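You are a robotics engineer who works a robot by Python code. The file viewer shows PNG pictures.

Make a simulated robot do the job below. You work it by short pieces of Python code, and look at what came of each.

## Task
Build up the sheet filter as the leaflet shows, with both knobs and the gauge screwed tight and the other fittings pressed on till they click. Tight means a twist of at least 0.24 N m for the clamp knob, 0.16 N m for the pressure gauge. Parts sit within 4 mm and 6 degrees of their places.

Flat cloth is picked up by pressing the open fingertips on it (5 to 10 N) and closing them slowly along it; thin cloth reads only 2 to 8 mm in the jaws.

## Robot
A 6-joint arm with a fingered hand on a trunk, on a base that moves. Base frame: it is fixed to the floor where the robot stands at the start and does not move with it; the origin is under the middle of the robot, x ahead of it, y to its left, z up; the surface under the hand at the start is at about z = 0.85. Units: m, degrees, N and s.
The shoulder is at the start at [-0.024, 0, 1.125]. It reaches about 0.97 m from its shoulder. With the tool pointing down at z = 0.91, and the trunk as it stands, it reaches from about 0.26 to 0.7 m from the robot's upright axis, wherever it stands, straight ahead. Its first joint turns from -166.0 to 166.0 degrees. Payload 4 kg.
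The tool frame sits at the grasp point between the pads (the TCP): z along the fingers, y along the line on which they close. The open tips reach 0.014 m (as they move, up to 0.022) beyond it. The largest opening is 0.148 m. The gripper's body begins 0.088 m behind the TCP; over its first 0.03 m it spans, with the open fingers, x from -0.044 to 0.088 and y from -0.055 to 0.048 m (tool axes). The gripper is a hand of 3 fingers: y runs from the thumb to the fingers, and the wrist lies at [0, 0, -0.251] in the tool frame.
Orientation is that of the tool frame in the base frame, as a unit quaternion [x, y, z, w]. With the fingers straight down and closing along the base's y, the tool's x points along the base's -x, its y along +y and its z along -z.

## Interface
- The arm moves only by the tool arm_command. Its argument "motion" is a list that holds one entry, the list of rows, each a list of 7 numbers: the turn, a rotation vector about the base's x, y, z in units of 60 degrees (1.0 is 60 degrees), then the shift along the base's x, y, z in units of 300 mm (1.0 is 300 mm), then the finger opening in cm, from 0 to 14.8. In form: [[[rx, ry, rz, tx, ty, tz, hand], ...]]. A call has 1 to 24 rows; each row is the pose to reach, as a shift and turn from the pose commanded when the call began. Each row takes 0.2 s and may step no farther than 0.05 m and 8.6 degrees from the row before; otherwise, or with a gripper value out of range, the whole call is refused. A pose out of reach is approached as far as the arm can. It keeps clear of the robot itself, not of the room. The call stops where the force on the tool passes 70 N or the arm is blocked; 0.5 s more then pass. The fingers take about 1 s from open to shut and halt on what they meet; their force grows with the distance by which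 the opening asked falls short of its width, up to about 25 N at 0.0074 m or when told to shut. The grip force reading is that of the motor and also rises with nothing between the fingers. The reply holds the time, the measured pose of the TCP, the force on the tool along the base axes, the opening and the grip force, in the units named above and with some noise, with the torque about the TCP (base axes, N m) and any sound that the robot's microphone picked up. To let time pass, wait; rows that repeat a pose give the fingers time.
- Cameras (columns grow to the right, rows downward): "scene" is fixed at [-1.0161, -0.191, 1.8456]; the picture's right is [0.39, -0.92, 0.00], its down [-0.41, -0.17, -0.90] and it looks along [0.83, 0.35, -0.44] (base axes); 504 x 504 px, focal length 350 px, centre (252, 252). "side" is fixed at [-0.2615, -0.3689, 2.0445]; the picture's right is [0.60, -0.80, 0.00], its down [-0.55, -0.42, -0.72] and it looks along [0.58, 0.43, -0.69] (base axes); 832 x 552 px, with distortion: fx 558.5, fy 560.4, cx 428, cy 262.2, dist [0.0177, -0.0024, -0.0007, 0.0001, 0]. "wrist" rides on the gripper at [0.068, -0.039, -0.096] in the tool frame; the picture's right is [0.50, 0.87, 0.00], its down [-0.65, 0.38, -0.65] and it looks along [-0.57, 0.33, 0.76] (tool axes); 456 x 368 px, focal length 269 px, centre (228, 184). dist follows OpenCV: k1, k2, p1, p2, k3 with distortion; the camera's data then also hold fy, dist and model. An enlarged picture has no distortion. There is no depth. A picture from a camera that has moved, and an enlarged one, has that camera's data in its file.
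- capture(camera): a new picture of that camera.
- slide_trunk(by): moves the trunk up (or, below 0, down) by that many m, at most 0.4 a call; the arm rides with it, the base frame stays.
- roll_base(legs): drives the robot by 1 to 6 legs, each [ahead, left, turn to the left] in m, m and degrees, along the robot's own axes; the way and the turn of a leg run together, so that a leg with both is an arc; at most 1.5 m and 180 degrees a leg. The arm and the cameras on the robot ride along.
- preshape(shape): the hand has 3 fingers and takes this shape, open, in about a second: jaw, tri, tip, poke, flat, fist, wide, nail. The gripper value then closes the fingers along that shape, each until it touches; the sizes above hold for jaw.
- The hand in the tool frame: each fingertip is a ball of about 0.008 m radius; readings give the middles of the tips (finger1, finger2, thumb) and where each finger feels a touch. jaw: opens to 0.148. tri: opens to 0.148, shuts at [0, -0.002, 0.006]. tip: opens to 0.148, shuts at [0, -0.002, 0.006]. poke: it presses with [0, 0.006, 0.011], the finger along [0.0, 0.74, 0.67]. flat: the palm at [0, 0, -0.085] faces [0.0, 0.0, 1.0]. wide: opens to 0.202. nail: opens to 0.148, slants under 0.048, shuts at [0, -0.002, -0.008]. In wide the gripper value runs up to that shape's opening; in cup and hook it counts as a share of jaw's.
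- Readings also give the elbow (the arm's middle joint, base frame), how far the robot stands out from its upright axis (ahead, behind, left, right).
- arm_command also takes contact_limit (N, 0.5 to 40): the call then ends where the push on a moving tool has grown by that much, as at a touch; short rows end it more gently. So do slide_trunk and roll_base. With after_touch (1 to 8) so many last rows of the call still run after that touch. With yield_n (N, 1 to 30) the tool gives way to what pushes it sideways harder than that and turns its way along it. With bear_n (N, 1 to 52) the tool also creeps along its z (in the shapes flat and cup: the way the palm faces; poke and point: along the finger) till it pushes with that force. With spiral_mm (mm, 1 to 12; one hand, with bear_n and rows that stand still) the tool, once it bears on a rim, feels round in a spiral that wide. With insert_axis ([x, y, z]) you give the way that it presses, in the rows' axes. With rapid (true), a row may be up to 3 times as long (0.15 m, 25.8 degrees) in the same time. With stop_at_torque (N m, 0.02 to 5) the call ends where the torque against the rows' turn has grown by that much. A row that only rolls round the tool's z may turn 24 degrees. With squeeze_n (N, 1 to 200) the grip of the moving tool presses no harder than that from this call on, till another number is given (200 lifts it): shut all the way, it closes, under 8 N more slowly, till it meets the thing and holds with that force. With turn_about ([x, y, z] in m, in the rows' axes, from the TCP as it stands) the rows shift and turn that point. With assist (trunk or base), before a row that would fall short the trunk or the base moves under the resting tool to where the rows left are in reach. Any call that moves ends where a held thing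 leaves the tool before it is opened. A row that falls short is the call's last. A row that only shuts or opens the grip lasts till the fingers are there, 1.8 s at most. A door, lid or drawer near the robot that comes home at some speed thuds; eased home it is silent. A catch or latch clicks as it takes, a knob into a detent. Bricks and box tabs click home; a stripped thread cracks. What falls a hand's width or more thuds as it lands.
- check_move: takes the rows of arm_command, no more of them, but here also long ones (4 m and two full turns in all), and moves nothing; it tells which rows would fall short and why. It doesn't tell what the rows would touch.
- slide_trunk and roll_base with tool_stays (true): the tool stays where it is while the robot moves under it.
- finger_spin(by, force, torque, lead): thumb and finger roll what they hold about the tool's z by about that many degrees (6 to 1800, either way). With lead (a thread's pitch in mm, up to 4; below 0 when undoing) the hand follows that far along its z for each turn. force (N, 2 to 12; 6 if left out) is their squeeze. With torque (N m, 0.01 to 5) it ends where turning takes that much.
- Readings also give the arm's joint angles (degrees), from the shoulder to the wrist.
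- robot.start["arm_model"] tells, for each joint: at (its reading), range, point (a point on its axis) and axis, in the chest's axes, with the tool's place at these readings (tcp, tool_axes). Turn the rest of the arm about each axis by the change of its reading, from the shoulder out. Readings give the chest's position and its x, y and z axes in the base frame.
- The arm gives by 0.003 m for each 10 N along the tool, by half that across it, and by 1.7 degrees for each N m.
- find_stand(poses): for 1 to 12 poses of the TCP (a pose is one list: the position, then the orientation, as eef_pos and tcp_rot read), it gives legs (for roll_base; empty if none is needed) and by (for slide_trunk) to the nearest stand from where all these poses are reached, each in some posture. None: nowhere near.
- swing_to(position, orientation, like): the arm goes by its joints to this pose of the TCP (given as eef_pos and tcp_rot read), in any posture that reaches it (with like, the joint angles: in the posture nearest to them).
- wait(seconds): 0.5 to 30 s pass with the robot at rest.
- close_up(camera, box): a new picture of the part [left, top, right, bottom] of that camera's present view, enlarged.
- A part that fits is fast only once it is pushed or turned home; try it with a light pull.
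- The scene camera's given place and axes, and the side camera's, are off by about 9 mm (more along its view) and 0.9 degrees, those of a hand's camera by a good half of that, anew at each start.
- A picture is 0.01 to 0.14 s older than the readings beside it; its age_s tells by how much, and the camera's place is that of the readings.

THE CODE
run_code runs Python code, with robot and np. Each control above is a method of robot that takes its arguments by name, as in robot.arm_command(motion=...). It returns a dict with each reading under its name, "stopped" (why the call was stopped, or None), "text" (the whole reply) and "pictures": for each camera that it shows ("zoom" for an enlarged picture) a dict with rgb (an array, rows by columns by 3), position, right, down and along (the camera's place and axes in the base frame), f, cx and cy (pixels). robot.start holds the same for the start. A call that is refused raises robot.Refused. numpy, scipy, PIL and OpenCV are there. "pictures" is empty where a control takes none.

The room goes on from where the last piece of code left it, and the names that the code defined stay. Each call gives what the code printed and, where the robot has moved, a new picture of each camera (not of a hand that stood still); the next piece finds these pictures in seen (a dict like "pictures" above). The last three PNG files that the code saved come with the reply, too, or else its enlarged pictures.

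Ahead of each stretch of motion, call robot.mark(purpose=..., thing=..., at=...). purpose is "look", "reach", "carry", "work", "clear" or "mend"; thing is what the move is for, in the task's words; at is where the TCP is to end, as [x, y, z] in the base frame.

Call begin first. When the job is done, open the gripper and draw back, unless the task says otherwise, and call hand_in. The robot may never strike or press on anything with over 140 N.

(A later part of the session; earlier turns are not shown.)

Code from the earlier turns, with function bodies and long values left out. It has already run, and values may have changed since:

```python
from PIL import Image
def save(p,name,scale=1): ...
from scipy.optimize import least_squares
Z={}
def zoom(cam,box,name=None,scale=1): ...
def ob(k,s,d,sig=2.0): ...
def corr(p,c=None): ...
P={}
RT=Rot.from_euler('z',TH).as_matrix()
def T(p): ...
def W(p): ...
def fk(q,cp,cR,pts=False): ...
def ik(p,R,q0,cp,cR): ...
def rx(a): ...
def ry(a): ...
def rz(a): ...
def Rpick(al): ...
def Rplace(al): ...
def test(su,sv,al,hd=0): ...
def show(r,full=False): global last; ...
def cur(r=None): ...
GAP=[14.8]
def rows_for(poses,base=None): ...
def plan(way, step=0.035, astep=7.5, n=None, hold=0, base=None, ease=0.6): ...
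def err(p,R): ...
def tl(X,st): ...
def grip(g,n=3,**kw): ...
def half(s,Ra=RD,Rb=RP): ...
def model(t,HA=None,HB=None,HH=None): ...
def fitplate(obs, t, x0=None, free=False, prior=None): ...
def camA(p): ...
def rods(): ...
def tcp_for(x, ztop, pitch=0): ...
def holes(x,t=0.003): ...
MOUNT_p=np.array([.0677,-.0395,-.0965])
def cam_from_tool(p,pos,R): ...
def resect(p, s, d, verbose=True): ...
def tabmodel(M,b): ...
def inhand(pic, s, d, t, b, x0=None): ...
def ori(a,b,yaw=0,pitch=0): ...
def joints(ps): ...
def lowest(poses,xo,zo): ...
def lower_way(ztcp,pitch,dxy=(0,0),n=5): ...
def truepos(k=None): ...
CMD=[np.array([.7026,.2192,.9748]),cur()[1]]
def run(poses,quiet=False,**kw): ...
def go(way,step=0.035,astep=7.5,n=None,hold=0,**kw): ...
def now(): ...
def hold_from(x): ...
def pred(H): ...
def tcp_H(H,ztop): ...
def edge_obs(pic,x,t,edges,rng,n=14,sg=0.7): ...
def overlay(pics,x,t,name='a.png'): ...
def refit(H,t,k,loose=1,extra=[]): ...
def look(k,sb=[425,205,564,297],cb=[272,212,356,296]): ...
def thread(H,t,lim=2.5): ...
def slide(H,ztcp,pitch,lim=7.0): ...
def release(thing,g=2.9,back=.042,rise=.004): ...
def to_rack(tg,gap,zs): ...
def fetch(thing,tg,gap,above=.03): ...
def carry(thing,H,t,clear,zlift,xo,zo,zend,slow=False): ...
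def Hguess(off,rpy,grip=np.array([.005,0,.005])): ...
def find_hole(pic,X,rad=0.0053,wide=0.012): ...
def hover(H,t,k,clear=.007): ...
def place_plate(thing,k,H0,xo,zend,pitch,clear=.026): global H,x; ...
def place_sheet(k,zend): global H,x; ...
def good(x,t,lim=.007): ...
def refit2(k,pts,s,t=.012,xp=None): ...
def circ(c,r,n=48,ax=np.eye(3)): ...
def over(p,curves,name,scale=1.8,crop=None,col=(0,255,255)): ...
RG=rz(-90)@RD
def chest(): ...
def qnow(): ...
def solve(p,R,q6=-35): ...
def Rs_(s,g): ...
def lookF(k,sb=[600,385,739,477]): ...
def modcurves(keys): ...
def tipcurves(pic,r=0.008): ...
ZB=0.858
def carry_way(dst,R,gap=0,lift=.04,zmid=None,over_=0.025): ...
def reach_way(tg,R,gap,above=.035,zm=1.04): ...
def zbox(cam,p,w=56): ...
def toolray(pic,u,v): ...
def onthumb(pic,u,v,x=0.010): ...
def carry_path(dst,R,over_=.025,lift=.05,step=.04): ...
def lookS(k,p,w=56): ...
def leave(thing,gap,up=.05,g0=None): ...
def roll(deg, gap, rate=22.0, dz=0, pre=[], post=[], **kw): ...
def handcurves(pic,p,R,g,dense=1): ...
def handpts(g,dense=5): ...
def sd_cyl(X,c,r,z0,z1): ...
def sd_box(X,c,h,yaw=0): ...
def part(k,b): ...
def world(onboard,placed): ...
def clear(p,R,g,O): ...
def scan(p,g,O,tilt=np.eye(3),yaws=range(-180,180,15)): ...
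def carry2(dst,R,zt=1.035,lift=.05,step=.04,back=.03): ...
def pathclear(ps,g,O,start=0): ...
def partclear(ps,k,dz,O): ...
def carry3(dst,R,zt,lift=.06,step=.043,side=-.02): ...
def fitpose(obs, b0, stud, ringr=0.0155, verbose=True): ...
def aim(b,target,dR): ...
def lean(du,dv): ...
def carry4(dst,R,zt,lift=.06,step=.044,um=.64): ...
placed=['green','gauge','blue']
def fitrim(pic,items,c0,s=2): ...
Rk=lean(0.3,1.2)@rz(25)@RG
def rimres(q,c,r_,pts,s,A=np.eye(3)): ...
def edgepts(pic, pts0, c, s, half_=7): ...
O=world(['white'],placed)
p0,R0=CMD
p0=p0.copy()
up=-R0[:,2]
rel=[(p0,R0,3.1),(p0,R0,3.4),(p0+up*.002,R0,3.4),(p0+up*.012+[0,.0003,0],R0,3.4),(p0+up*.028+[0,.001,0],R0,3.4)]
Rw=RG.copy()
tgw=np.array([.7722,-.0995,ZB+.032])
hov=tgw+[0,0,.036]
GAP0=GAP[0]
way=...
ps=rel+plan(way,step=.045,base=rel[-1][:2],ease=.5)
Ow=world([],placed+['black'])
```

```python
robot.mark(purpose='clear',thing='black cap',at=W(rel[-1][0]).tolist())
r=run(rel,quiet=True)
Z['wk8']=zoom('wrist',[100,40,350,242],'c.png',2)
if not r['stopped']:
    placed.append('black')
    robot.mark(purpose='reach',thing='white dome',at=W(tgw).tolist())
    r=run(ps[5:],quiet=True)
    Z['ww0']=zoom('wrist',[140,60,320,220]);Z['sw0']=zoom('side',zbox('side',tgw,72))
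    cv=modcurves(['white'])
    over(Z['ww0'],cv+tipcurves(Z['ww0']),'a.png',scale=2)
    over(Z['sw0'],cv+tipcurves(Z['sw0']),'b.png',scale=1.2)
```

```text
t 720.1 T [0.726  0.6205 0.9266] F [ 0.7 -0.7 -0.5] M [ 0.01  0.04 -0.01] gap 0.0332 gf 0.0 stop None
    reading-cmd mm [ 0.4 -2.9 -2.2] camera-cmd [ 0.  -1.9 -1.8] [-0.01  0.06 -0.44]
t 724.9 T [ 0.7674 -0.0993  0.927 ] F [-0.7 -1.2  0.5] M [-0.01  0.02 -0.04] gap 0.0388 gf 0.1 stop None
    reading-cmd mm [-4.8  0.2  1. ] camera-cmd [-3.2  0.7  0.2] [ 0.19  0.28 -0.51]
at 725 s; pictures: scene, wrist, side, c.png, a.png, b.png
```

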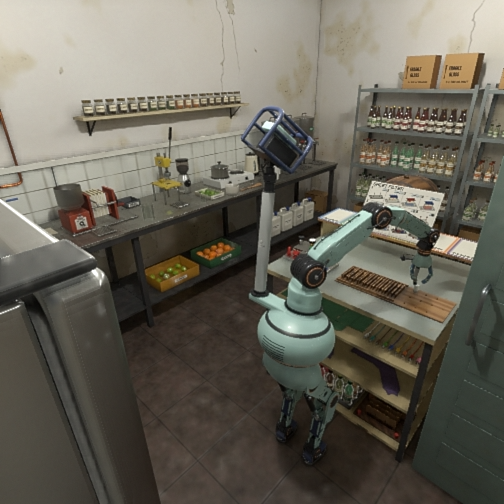

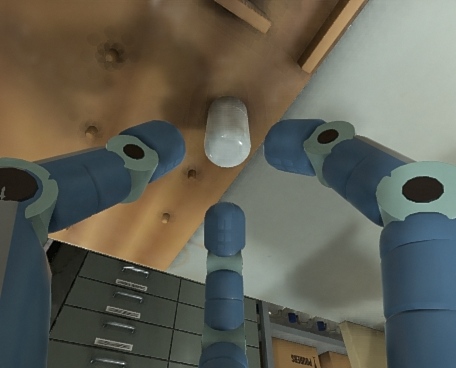

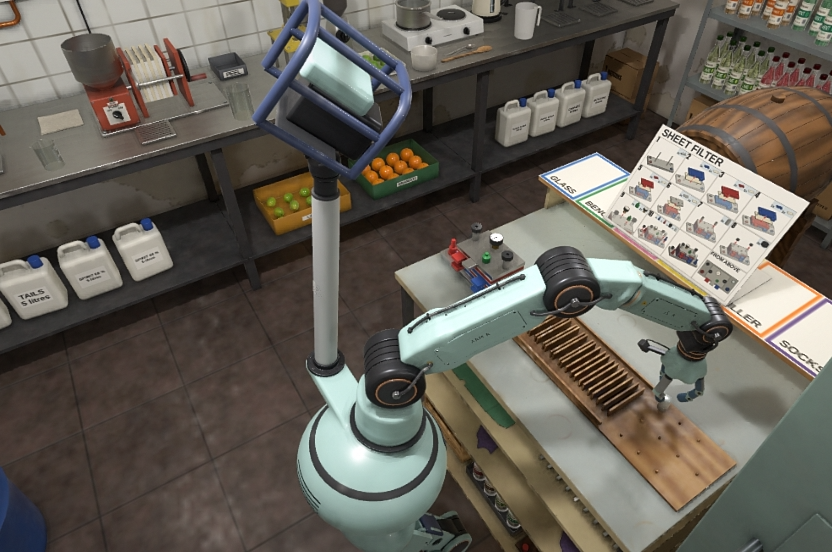

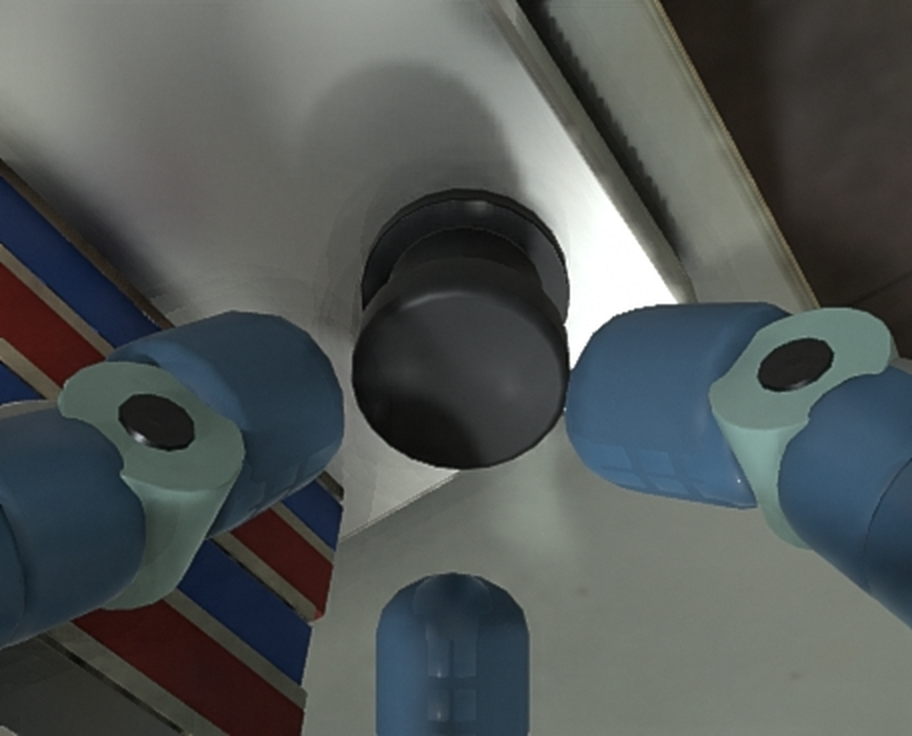

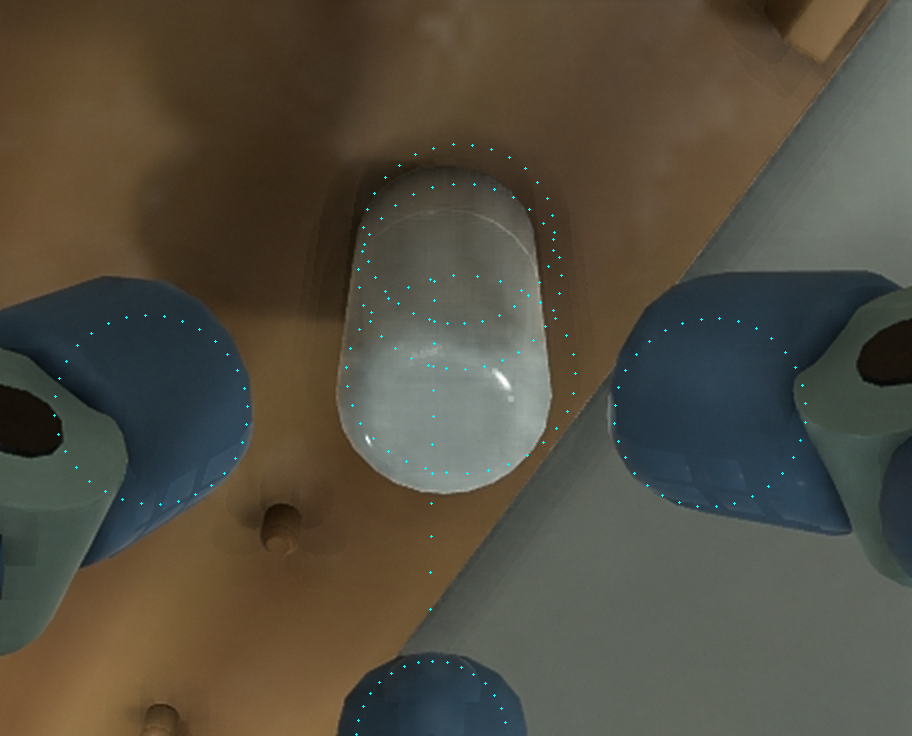

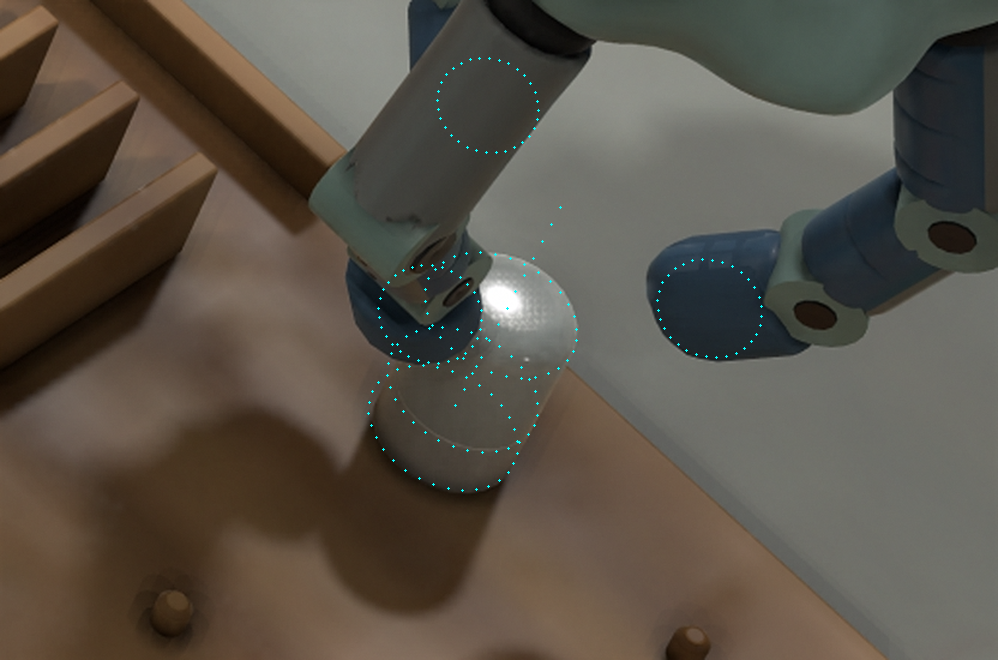

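```python
pic=Z['ww0'];q=corr(pic)
bot=[(366,215),(385,186),(415,169),(448,165),(485,171),(515,191),(532,222)]
seam=[(360,252),(385,224),(415,212),(445,209),(480,216),(512,234),(536,262)]
sol=least_squares(lambda x:rimres(q,[x[0],x[1],ZB],x[2],bot,2)+rimres(q,[x[0],x[1],ZB+.012],x[2],seam,2),[.771,-.099,.012],x_scale=.001);print(sol.x.round(4),np.round(sol.fun,1))
hp=T(pic['position']-pic['st']['R']@MOUNT_p);print(hp,CMD[0],(sol.x[:2]-hp[:2])*1000)
```

```text
[ 0.7711 -0.1     0.012 ] [ 2.5 -1.3 -2.  -1.1 -3.  -3.1 -0.1 -0.6 -1.4  1.1  2.6  3.7  2.8 -0.2]
[ 0.769  -0.0988  0.9262] [ 0.7722 -0.0995  0.926 ] [ 2.0919 -1.2723]
at 725 s; pictures: none, as the robot has not moved
```

```python
tg=np.array([.7724,-.1002,ZB+.032])
r=go([(tg,Rw,3.4)],step=.013,contact_limit=6,quiet=True)
Z['ww1']=zoom('wrist',[140,90,320,235]);Z['sw1']=zoom('side',zbox('side',tgw,72))
over(Z['ww1'],tipcurves(Z['ww1']),'a.png',scale=2)
save(Z['sw1'],'b.png',1.2)
```

```text
t 726.9 T [ 0.7714 -0.0992  0.891 ] F [-1.3 -0.2  0.1] M [0. 0. 0.] gap 0.0358 gf 0.0 stop None
    reading-cmd mm [-1.  1.  1.] camera-cmd [-2.5  0.5  0.9] [ 0.06  0.09 -0.51]
at 727 s; pictures: scene, wrist, side, a.png, b.png
```

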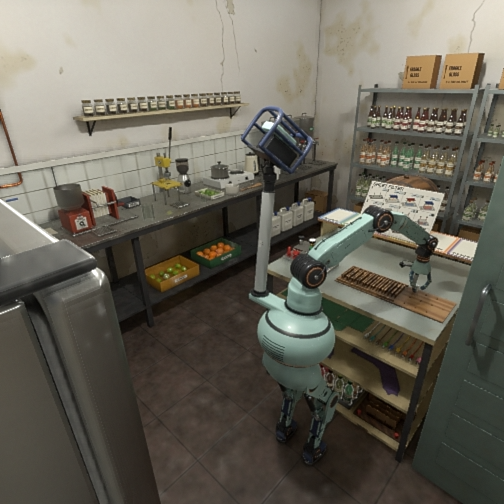

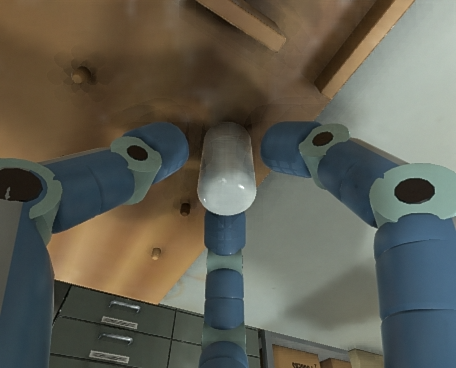

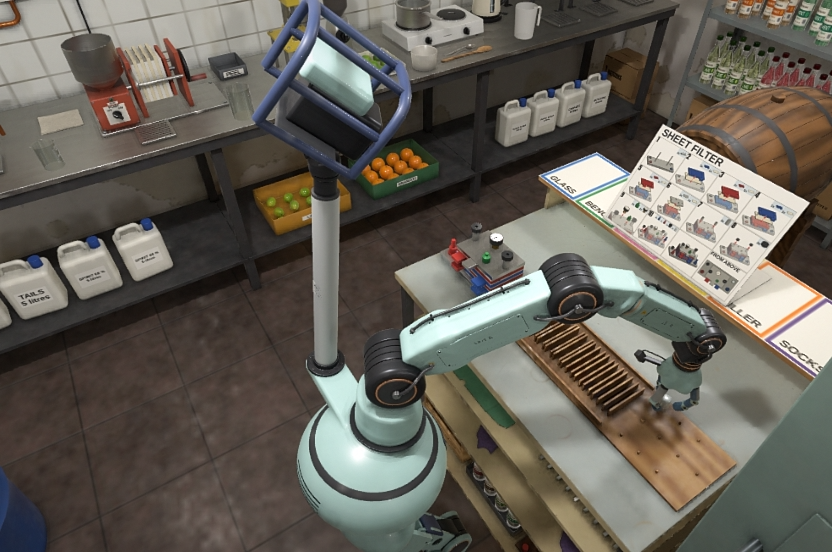

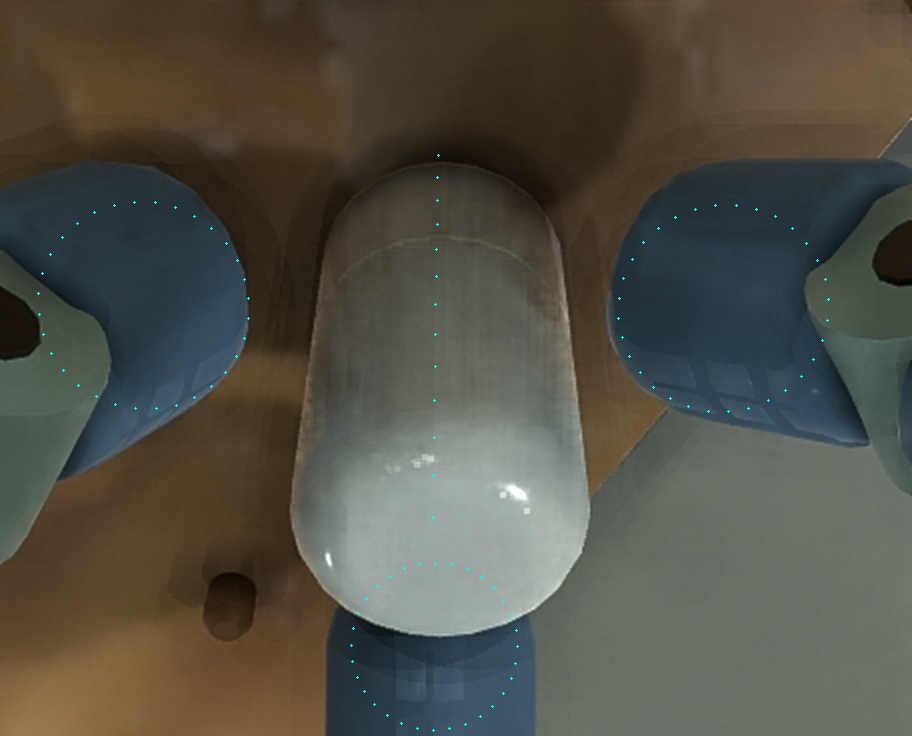

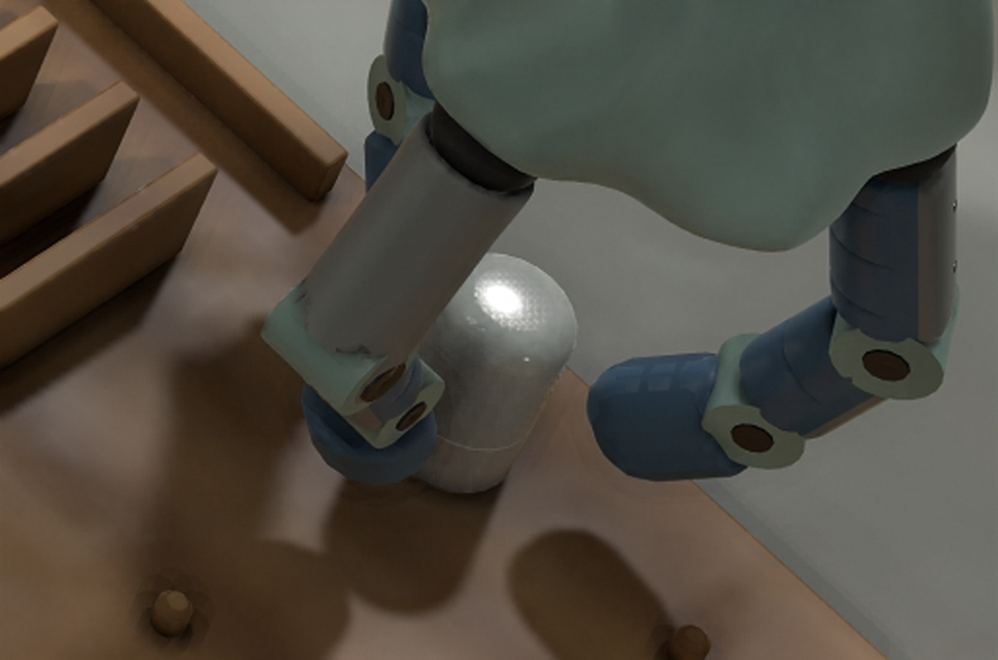

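```python
pic=Z['ww1'];q=corr(pic)
bot=[(327,238),(350,197),(392,170),(440,161),(490,170),(532,197),(556,236)]
seam=[(327,292),(360,259),(400,242),(440,238),(485,244),(525,265),(558,302)]
sol=least_squares(lambda x:rimres(q,[x[0],x[1],ZB],x[2],bot,2)+rimres(q,[x[0],x[1],ZB+.012],x[2],seam,2),[.771,-.099,.012],x_scale=.001);print(sol.x.round(4),np.round(sol.fun,1))
hp=T(pic['position']-pic['st']['R']@MOUNT_p);d=sol.x[:2]-hp[:2];print(hp,CMD[0],d*1000)
d=np.clip(d,-.0012,.0012)*.8
p=CMD[0]+[d[0],d[1],0]
r=run([(p,Rw,2.8),(p,Rw,0)],squeeze_n=14)
Z['ww2']=zoom('wrist',[140,90,320,235],'a.png',2);Z['sw2']=zoom('side',zbox('side',tgw,72),'b.png',1.2)
```

```text
[ 0.7707 -0.1003  0.0118] [-0.2 -4.  -5.2 -5.6 -5.4 -4.3 -2.   1.8  2.9  4.1  5.5  4.5  4.6  2.1]
[ 0.7699 -0.0997  0.8909] [ 0.7724 -0.1002  0.89  ] [ 0.8189 -0.5897]
t 728.4 T [ 0.7715 -0.1012  0.891 ] F [0.6 0.8 0. ] M [-0.04  0.01  0.02] gap 0.0256 gf 14.4 stop None
    fingertips: [[0.0144, 0.0081, 0.0042], [-0.015, 0.0094, 0.0039], [0.0003, -0.0182, 0.0044]] | touch: [[0.0094, 0.0049, 0.0038], [-0.0099, 0.0061, 0.0041], [-0.001, -0.0133, 0.0038]] | joints allow a turn about the tool's z of: [200.0, -140.0]
    reading-cmd mm [-1.5 -0.6  1. ] camera-cmd [-2.3 -0.3 -0.6] [ 0.06  0.09 -0.51]
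at 728 s; pictures: scene, wrist, side, a.png, b.png
```

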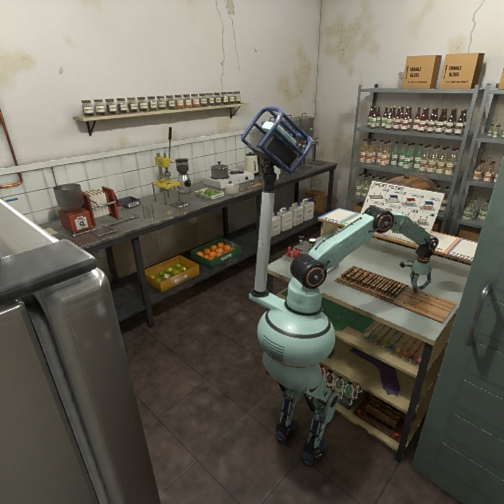

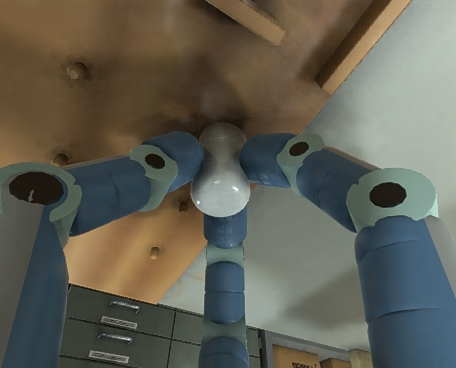

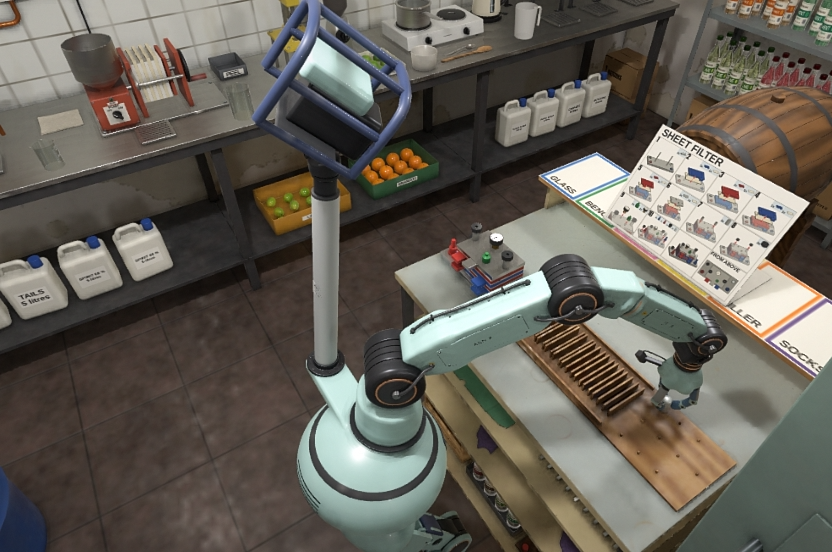

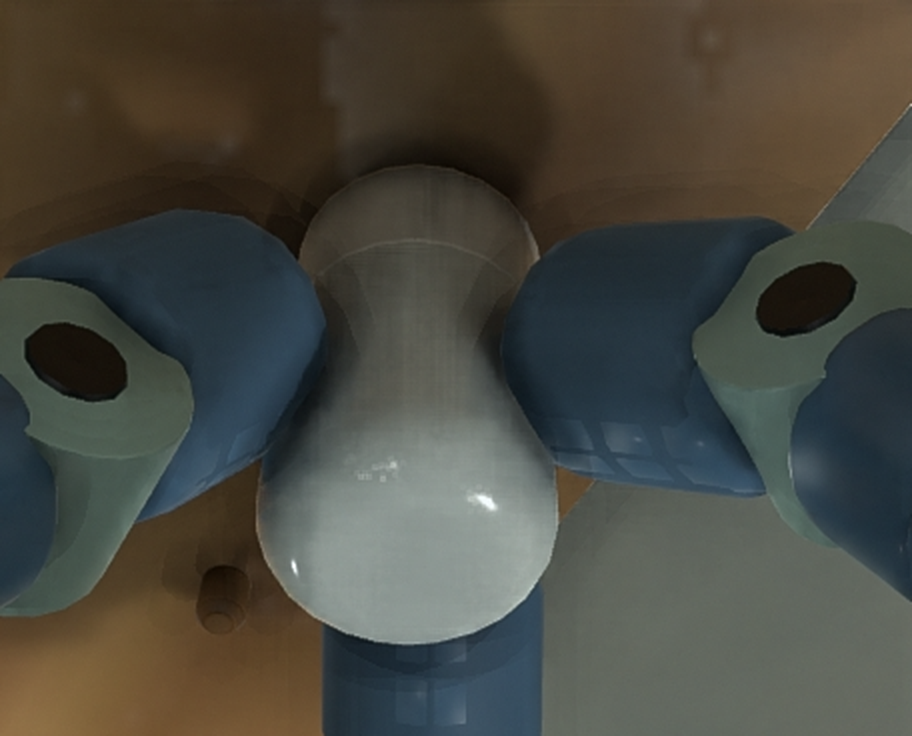

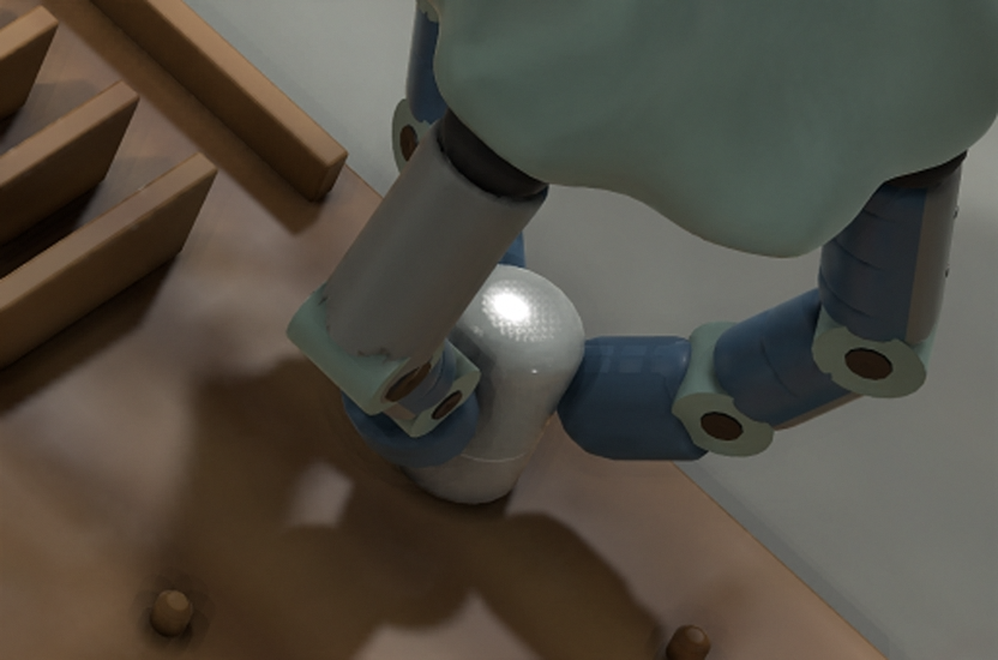

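```python
sw=T(P['swhite']);print(sw)
Rwp=lean(.4,-1.2)@rz(99)@RG
dst=np.array([sw[0],sw[1]-.0012,.8865+.012+.0325])
p,R0=CMD;p=p.copy();GAP[0]=0
first=[(p+[0,0,.004],R0,0),(p+[0,0,.012],R0,0),(p+[0,0,.026],R0,0)]
way=[(p+[-.001,0.004,.058],R0,0),([.752,.12,.985],half(.55,R0,Rwp),0),([dst[0]+.002,dst[1]-.04,.972],half(.99,R0,Rwp),0),([dst[0],dst[1]-.005,dst[2]+.016],Rwp,0),(dst,Rwp,0)]
ps=first+plan(way,step=.042,base=first[-1][:2],ease=.6)
O=world([],placed)
print(len(ps));joints(ps);pathclear(ps,.0255,O);partclear(ps,'white',.0325,O)
print(np.round([p[0] for p in ps],3))
```

```text
[0.73   0.3655 0.8865]
21
max joint step [3. 3. 3. 0. 2. 6.] min|J5| 50.0 end [-19.  36.  86.  -2.  50. -78.] 0.0
29ra 30ra 34ra 41ra 51ra 60ra 65ra 70ra 75ra 79ra 81ra 83ra 84ra 83ra 82ra 80ra 78ra 74kn 46kn 16kn 11st
part 41ra 41ra 41ra 40ra 43ra 46ra 47ra 52ra 57ra 61ra 64ra 66ra 66ra 66ra 65ra 63ra 60ra 58ra 61ra 35st 30st
[[ 0.773 -0.101  0.894]
 [ 0.773 -0.101  0.902]
 [ 0.773 -0.101  0.916]
 [ 0.773 -0.099  0.935]
 [ 0.771 -0.091  0.954]
 [ 0.769 -0.076  0.962]
 [ 0.767 -0.053  0.969]
 [ 0.765 -0.025  0.975]
 [ 0.762  0.007  0.979]
 [ 0.759  0.041  0.982]
 [ 0.756  0.074  0.984]
 [ 0.753  0.107  0.985]
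 [ 0.75   0.137  0.985]
 [ 0.747  0.168  0.984]
 [ 0.744  0.2    0.983]
 [ 0.74   0.233  0.981]
 [ 0.737  0.265  0.979]
 [ 0.734  0.298  0.976]
 [ 0.732  0.33   0.971]
 [ 0.73   0.36   0.946]
 [ 0.73   0.364  0.931]]
at 728 s; pictures: none, as the robot has not moved
```

```python
ps2=ps[:-2]+[(np.array([dst[0]+.0005,dst[1]-.014,dst[2]+.026]),Rwp,0),(np.array([dst[0],dst[1]-.004,dst[2]+.012]),Rwp,0),(dst+[0,-.0007,.003],Rwp,0),(dst,Rwp,0)]
pathclear(ps2,.0255,O);print(len(ps2))
robot.mark(purpose='carry',thing='white dome',at=W([sw[0],sw[1],.907]).tolist())
r=run(ps2)
Z['ww3']=zoom('wrist',[165,85,289,225]);Z['sw3']=zoom('side',zbox('side',sw+[0,0,.015],60))
cv=[circ(sw,.00575,32),circ([sw[0],sw[1],.8745],.0157,48)]
over(Z['ww3'],cv,'a.png',scale=2.4);over(Z['sw3'],cv,'b.png',scale=1.2)
```

```text
29ra 30ra 34ra 41ra 51ra 60ra 65ra 70ra 75ra 79ra 81ra 83ra 84ra 83ra 82ra 80ra 78ra 74kn 46kn 25kn 15kn 11st 11st
23
t 733.4 T [0.7288 0.3643 0.9298] F [-0.4  0.4 -0.6] M [ 0.04 -0.    0.  ] gap 0.0256 gf 14.3 stop None
    fingertips: [[0.0132, 0.0086, 0.0045], [-0.015, 0.0094, 0.0039], [0.0003, -0.0182, 0.0044]] | touch: [[0.0099, 0.0048, 0.0035], [-0.0103, 0.0046, 0.0042], [-0.0017, -0.0128, 0.0047]] | joints allow a turn about the tool's z of: [250.0, -90.0]
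    reading-cmd mm [-1.3 -0.1 -1.2] camera-cmd [-0.8 -0.8 -1.6] [ 0.24 -0.01 -0.29]
at 733 s; pictures: scene, wrist, side, a.png, b.png
```

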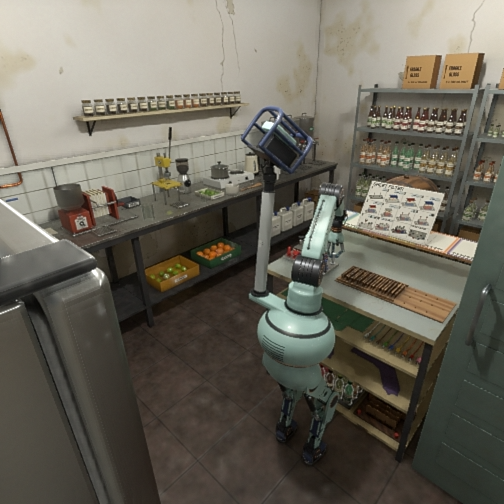

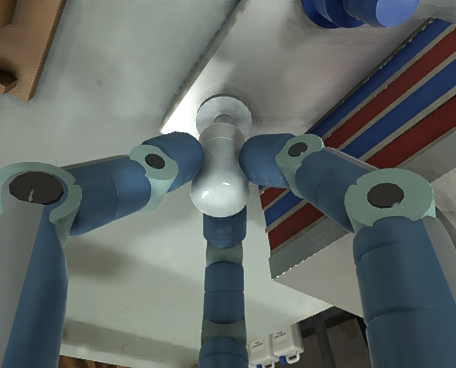

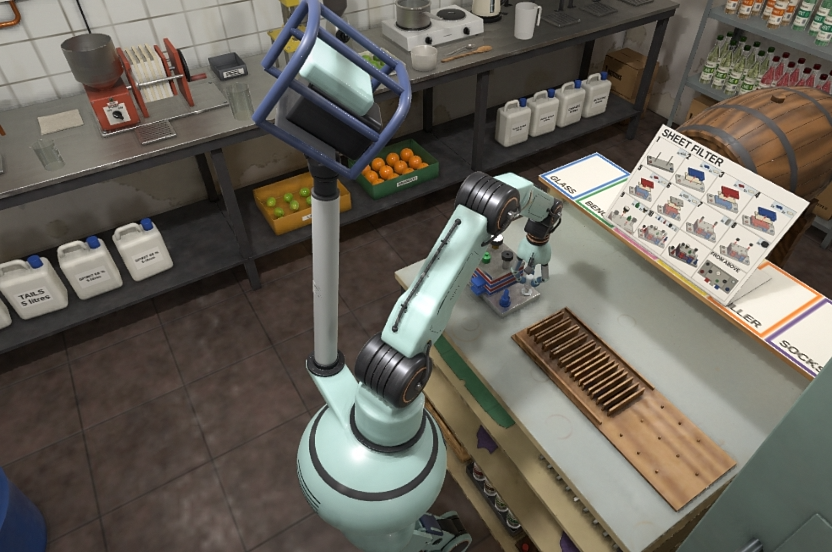

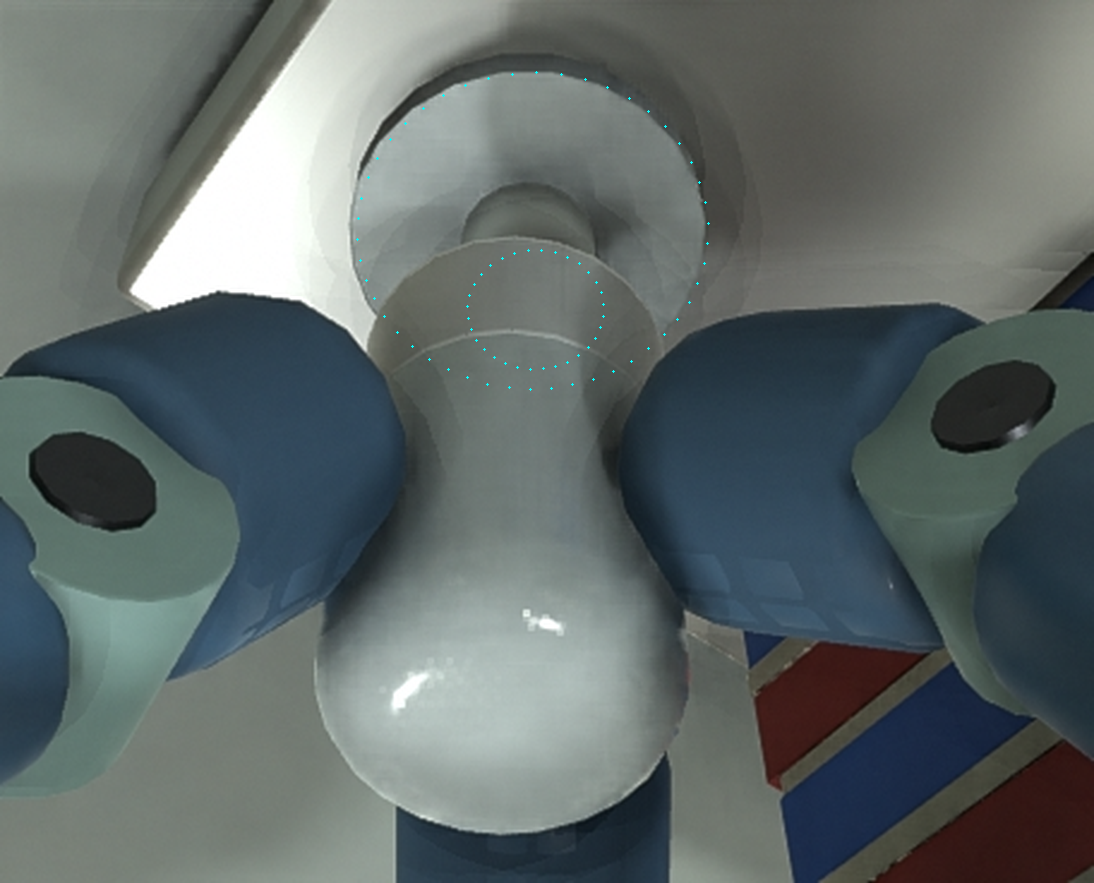

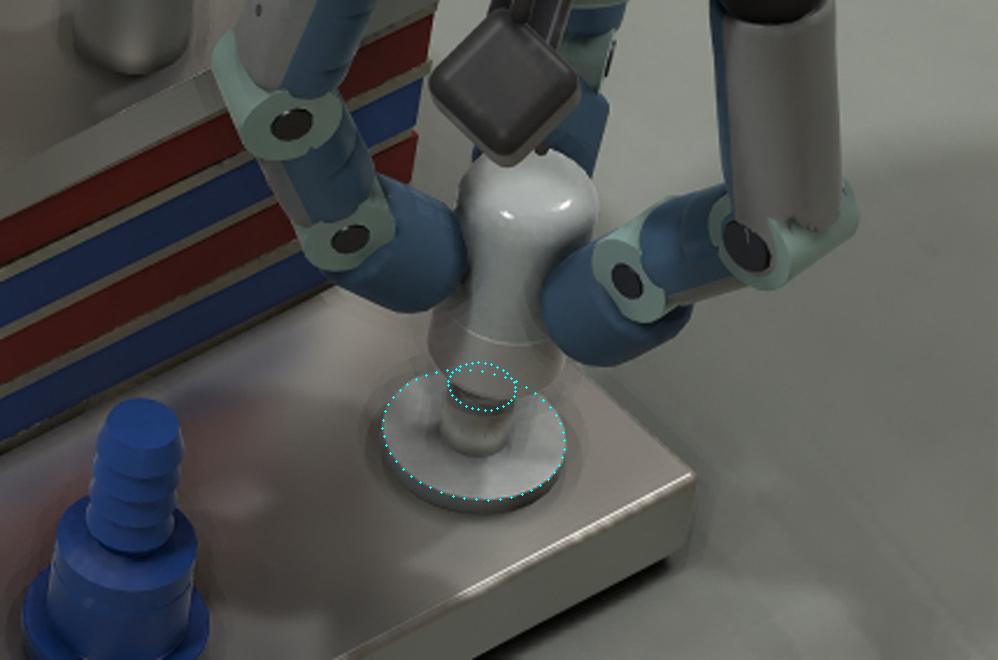

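```python
pic=Z['ww3'];q=corr(pic);s=2.4
ring=[(351,225),(355,270),(372,310),(360,178),(392,125),(455,83),(530,71),(600,86),(660,126),(696,180),(705,228),(697,285)]
skirt=[(369,345),(382,308),(415,270),(462,245),(515,237),(570,246),(615,271),(648,308),(662,345)]
seam=[(395,372),(440,346),(480,334),(515,332),(555,337),(595,353),(635,382)]
hp=T(pic['position']-pic['st']['R']@MOUNT_p);Rt=RT.T@pic['st']['R'];print('hand',hp);A=Rt@np.diag([1,-1,-1])
for zr in (.8745,.876):
    sol=least_squares(lambda x:rimres(q,[x[0],x[1],zr],x[2],ring,s),[.73,.3655,.0157],x_scale=.001);print('ring',zr,sol.x.round(4),np.round(sol.fun,1));rcw=sol.x
    for dz in (.032,.033):
        sol=least_squares(lambda x:rimres(q,hp+Rt@[x[0],x[1],dz],x[2],skirt,s,A),[0,0,.012],x_scale=.001);b=hp+Rt@[sol.x[0],sol.x[1],dz];print('  skirt',sol.x.round(4),'b',b,'b-ring',((b[:2]-rcw[:2])*1000).round(1))
save(Z['sw3'],'b.png',1.2)
im=Image.fromarray(Z['sw3']['rgb']).crop((300,220,520,440)).resize((880,880),Image.LANCZOS);im.save('c.png')
```

```text
hand [0.7293 0.3636 0.9294]
ring 0.8745 [0.7304 0.3652 0.0159] [ 1.5  0.5  0.1  0.3 -1.8 -1.8  0.1  1.3  1.4  0.1  0.3 -2. ]
  skirt [-0.0011 -0.0011  0.0117] b [0.7303 0.3635 0.8973] b-ring [-0.1 -1.7]
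  skirt [-0.0016 -0.0008  0.0118] b [0.7308 0.3639 0.8964] b-ring [ 0.4 -1.3]
ring 0.876 [0.7298 0.3646 0.0158] [ 1.5  0.5  0.1  0.3 -1.8 -1.8  0.1  1.3  1.4  0.1  0.3 -2. ]
  skirt [-0.0011 -0.0011  0.0117] b [0.7303 0.3635 0.8973] b-ring [ 0.5 -1.2]
  skirt [-0.0016 -0.0008  0.0118] b [0.7308 0.3639 0.8964] b-ring [ 1.  -0.8]
at 733 s; pictures: b.png, c.png
```

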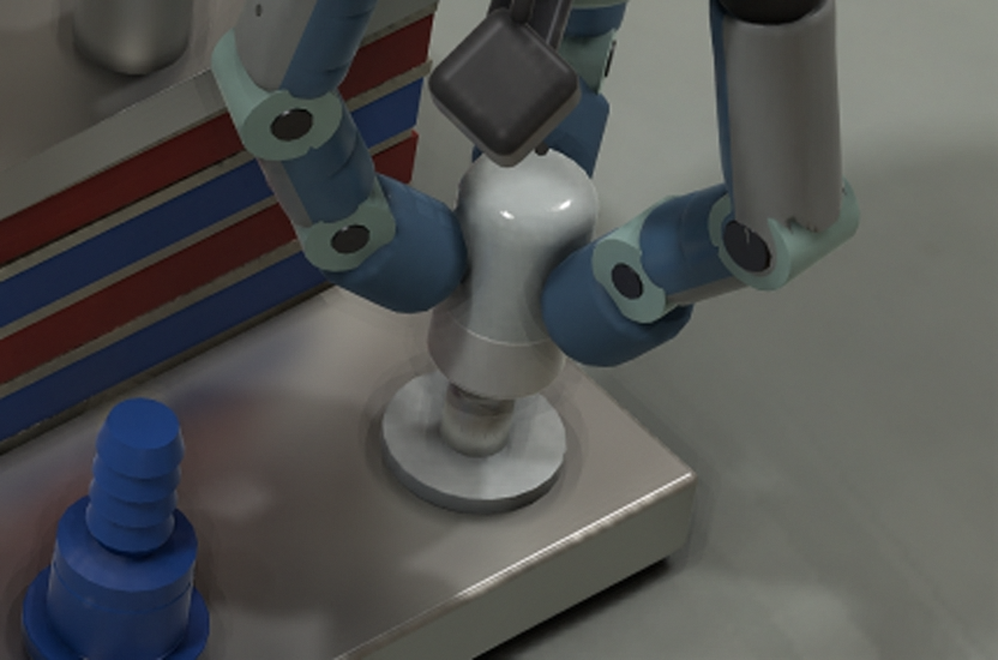

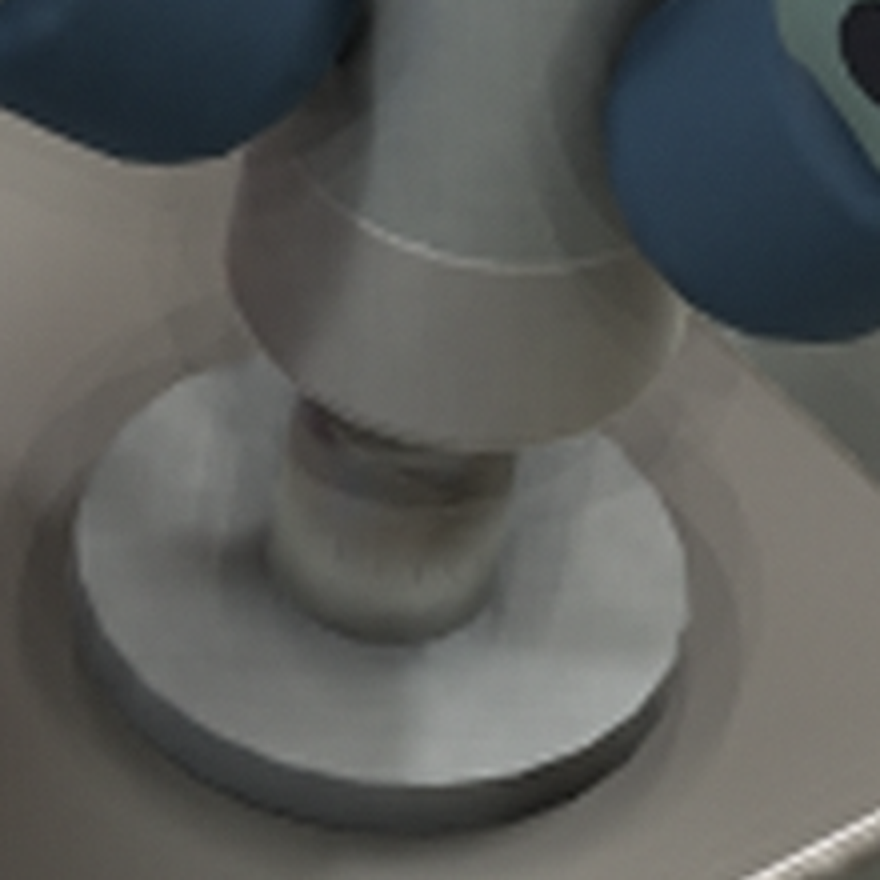

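```python
qs=corr(Z['sw3'])
sk=np.array([(226,265),(245,325),(300,388),(380,432),(470,450),(560,440),(630,405),(675,350)])/4+[300,220]
for zb in (.897,.8955):
    sol=least_squares(lambda x:rimres(qs,[x[0],x[1],zb],x[2],sk,1),[.73,.364,.0118],x_scale=.001);print('side',zb,sol.x.round(4),((sol.x[:2]-sw[:2])*1000).round(1))
p=CMD[0]+[-.0006,.0011,-.0075]
r=go([(p,Rwp,0)],n=3,contact_limit=4,quiet=True)
Z['ww4']=zoom('wrist',[165,85,289,225],'a.png',2.4);Z['sw4']=zoom('side',zbox('side',sw+[0,0,.015],60))
Image.fromarray(Z['sw4']['rgb']).crop((300,220,520,440)).resize((880,880),Image.LANCZOS).save('c.png')
```

```text
side 0.897 [0.7302 0.3638 0.0117] [ 0.2 -1.7]
side 0.8955 [0.7313 0.3648 0.0117] [ 1.3 -0.7]
t 734.3 T [0.7303 0.366  0.9246] F [0.9 0.2 0. ] M [ 0.01 -0.02  0.01] gap 0.0256 gf 14.4 stop None
    reading-cmd mm [0.9 0.6 1.1] camera-cmd [-1.7  0.4  0.2] [ 0.24 -0.01 -0.29]
at 734 s; pictures: scene, wrist, side, a.png, c.png
```

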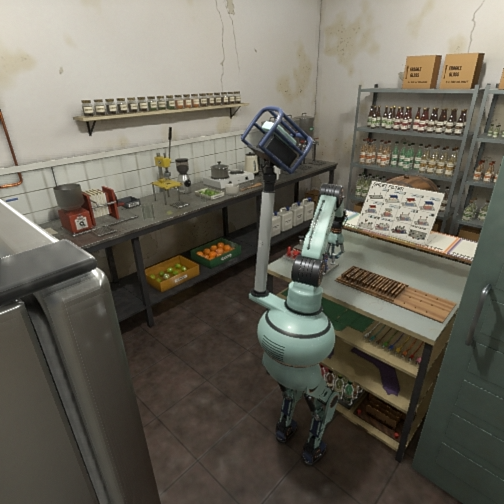

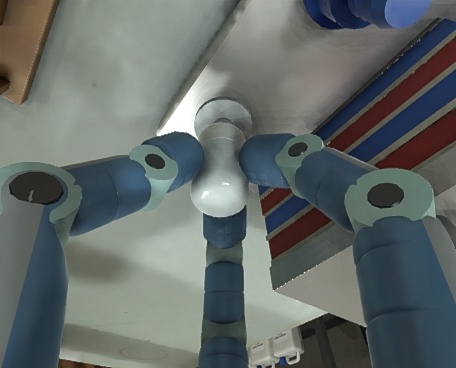

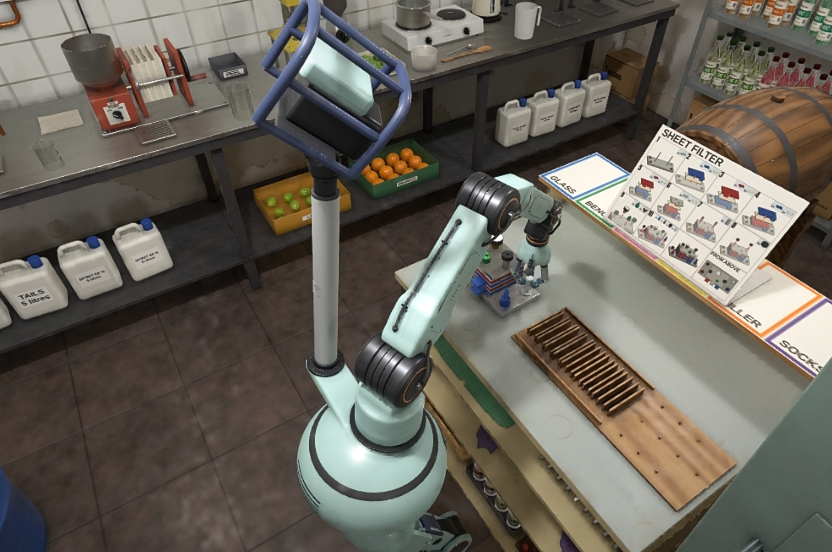

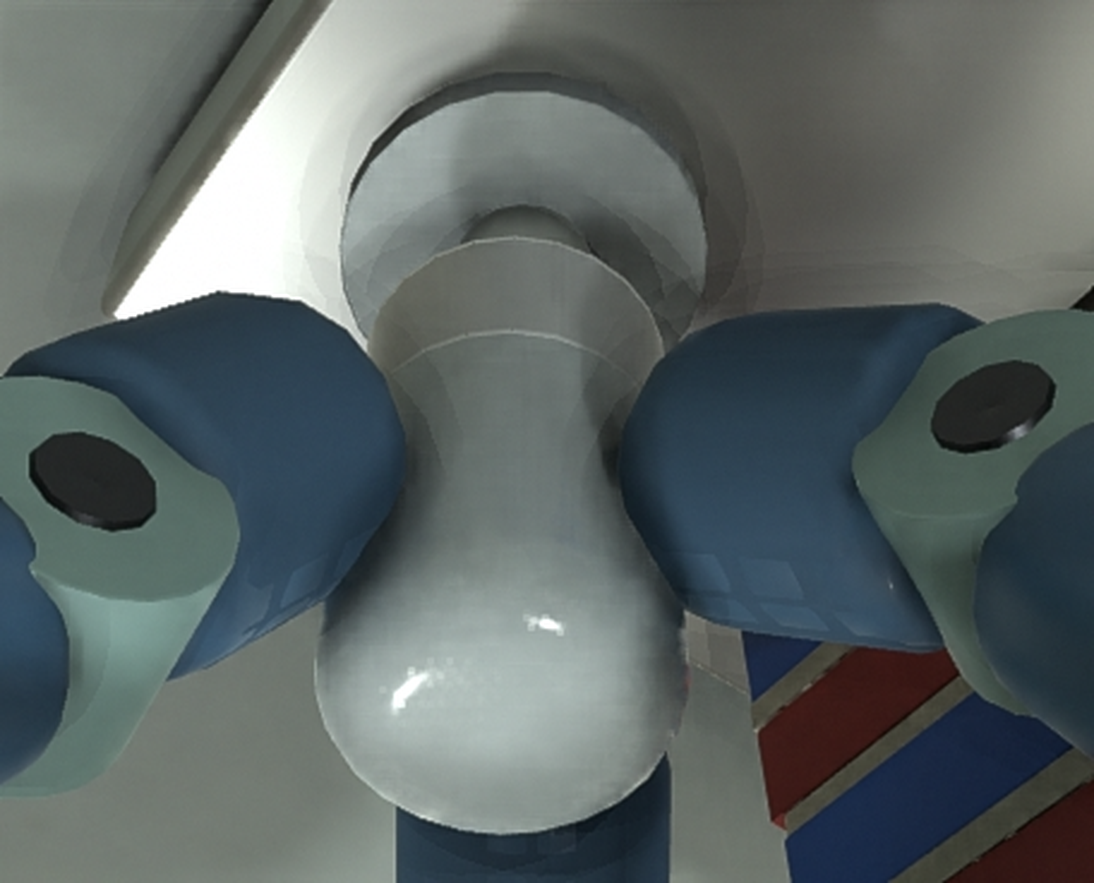

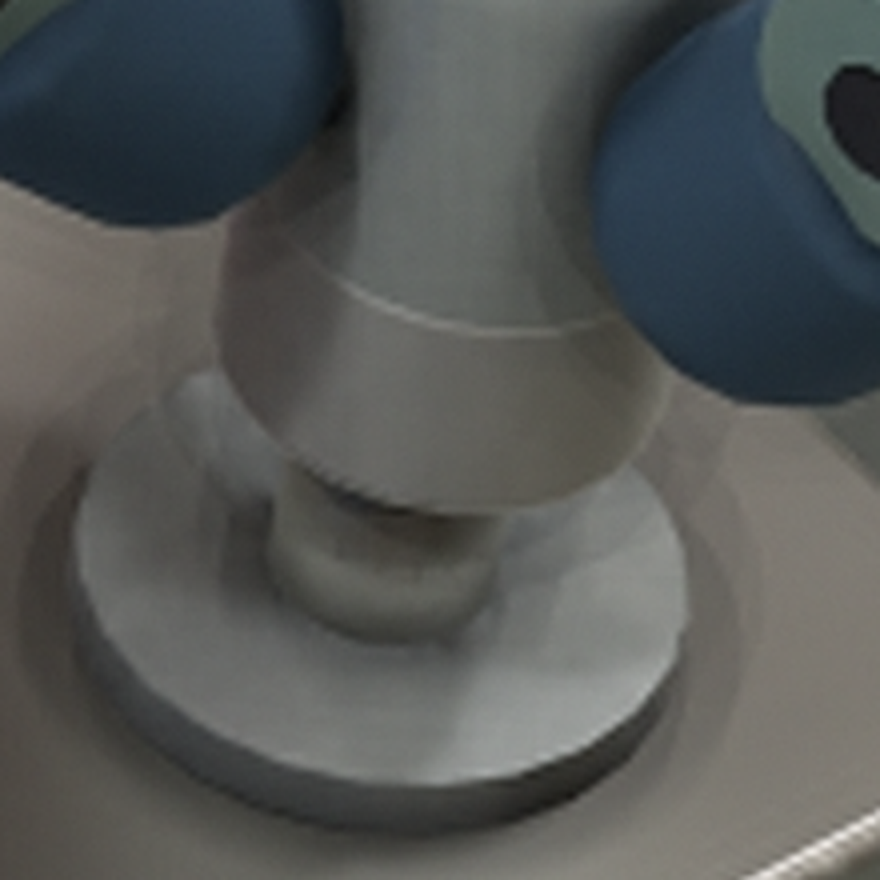

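```python
pic=Z['ww4'];q=corr(pic);s=2.4
ring=[(341,245),(346,295),(362,335),(351,197),(385,143),(450,102),(527,91),(598,106),(660,147),(697,202),(706,250),(699,305)]
hp=T(pic['position']-pic['st']['R']@MOUNT_p);Rt=RT.T@pic['st']['R'];print('hand',hp);A=Rt@np.diag([1,-1,-1])
for zr in (.8735,.8745,.876):
    sol=least_squares(lambda x:rimres(q,[x[0],x[1],zr],x[2],ring,s),[.73,.3655,.0157],x_scale=.001);print('ring',zr,sol.x.round(4),np.round(sol.fun,1));rcw=sol.x
    for dz in (.0325,):
        sol=least_squares(lambda x:rimres(q,hp+Rt@[x[0],x[1],dz],x[2],skirt,s,A),[0,0,.012],x_scale=.001);b=hp+Rt@[sol.x[0],sol.x[1],dz];print('  skirt',sol.x.round(4),'b',b,'b-ring',((b[:2]-rcw[:2])*1000).round(1))
qs=corr(Z['sw4'])
sk=np.array([(214,328),(233,388),(288,452),(368,496),(458,514),(548,504),(618,469),(663,412)])/4+[300,220]
rg=np.array([(76,540),(120,655),(220,738),(400,785),(560,755),(660,680),(688,595),(100,465)])/4+[300,220]
sol=least_squares(lambda x:rimres(qs,[x[0],x[1],.8745],x[2],rg,1),[.73,.364,.0158],x_scale=.001);rs=sol.x;print('side ring',rs)
for zb in (.8925,.8912,.890):
    sol=least_squares(lambda x:rimres(qs,[x[0],x[1],zb],x[2],sk,1),[.73,.364,.0118],x_scale=.001);print('side',zb,sol.x.round(4),((sol.x[:2]-rs[:2])*1000).round(1))
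```

```text
hand [0.7277 0.3659 0.9237]
ring 0.8735 [0.7288 0.3666 0.016 ] [ 1.5  1.2 -0.6  0.1 -2.2 -1.8  0.6  1.2  1.2 -0.2  0.3 -1.6]
  skirt [-0.0011 -0.0012  0.0118] b [0.7288 0.3657 0.8911] b-ring [ 0.1 -0.9]
ring 0.8745 [0.7283 0.3663 0.0159] [ 1.5  1.2 -0.6  0.1 -2.2 -1.8  0.6  1.2  1.2 -0.2  0.3 -1.6]
  skirt [-0.0011 -0.0012  0.0118] b [0.7288 0.3657 0.8911] b-ring [ 0.5 -0.6]
ring 0.876 [0.7277 0.3658 0.0157] [ 1.5  1.2 -0.6  0.1 -2.2 -1.8  0.6  1.2  1.2 -0.2  0.3 -1.6]
  skirt [-0.0011 -0.0012  0.0118] b [0.7288 0.3657 0.8911] b-ring [ 1.1 -0. ]
side ring [0.7302 0.3656 0.0158]
side 0.8925 [0.73   0.3636 0.0117] [-0.3 -2. ]
side 0.8912 [0.7309 0.3645 0.0117] [ 0.7 -1.1]
side 0.89 [0.7318 0.3654 0.0117] [ 1.5 -0.2]
at 734 s; pictures: none, as the robot has not moved
```

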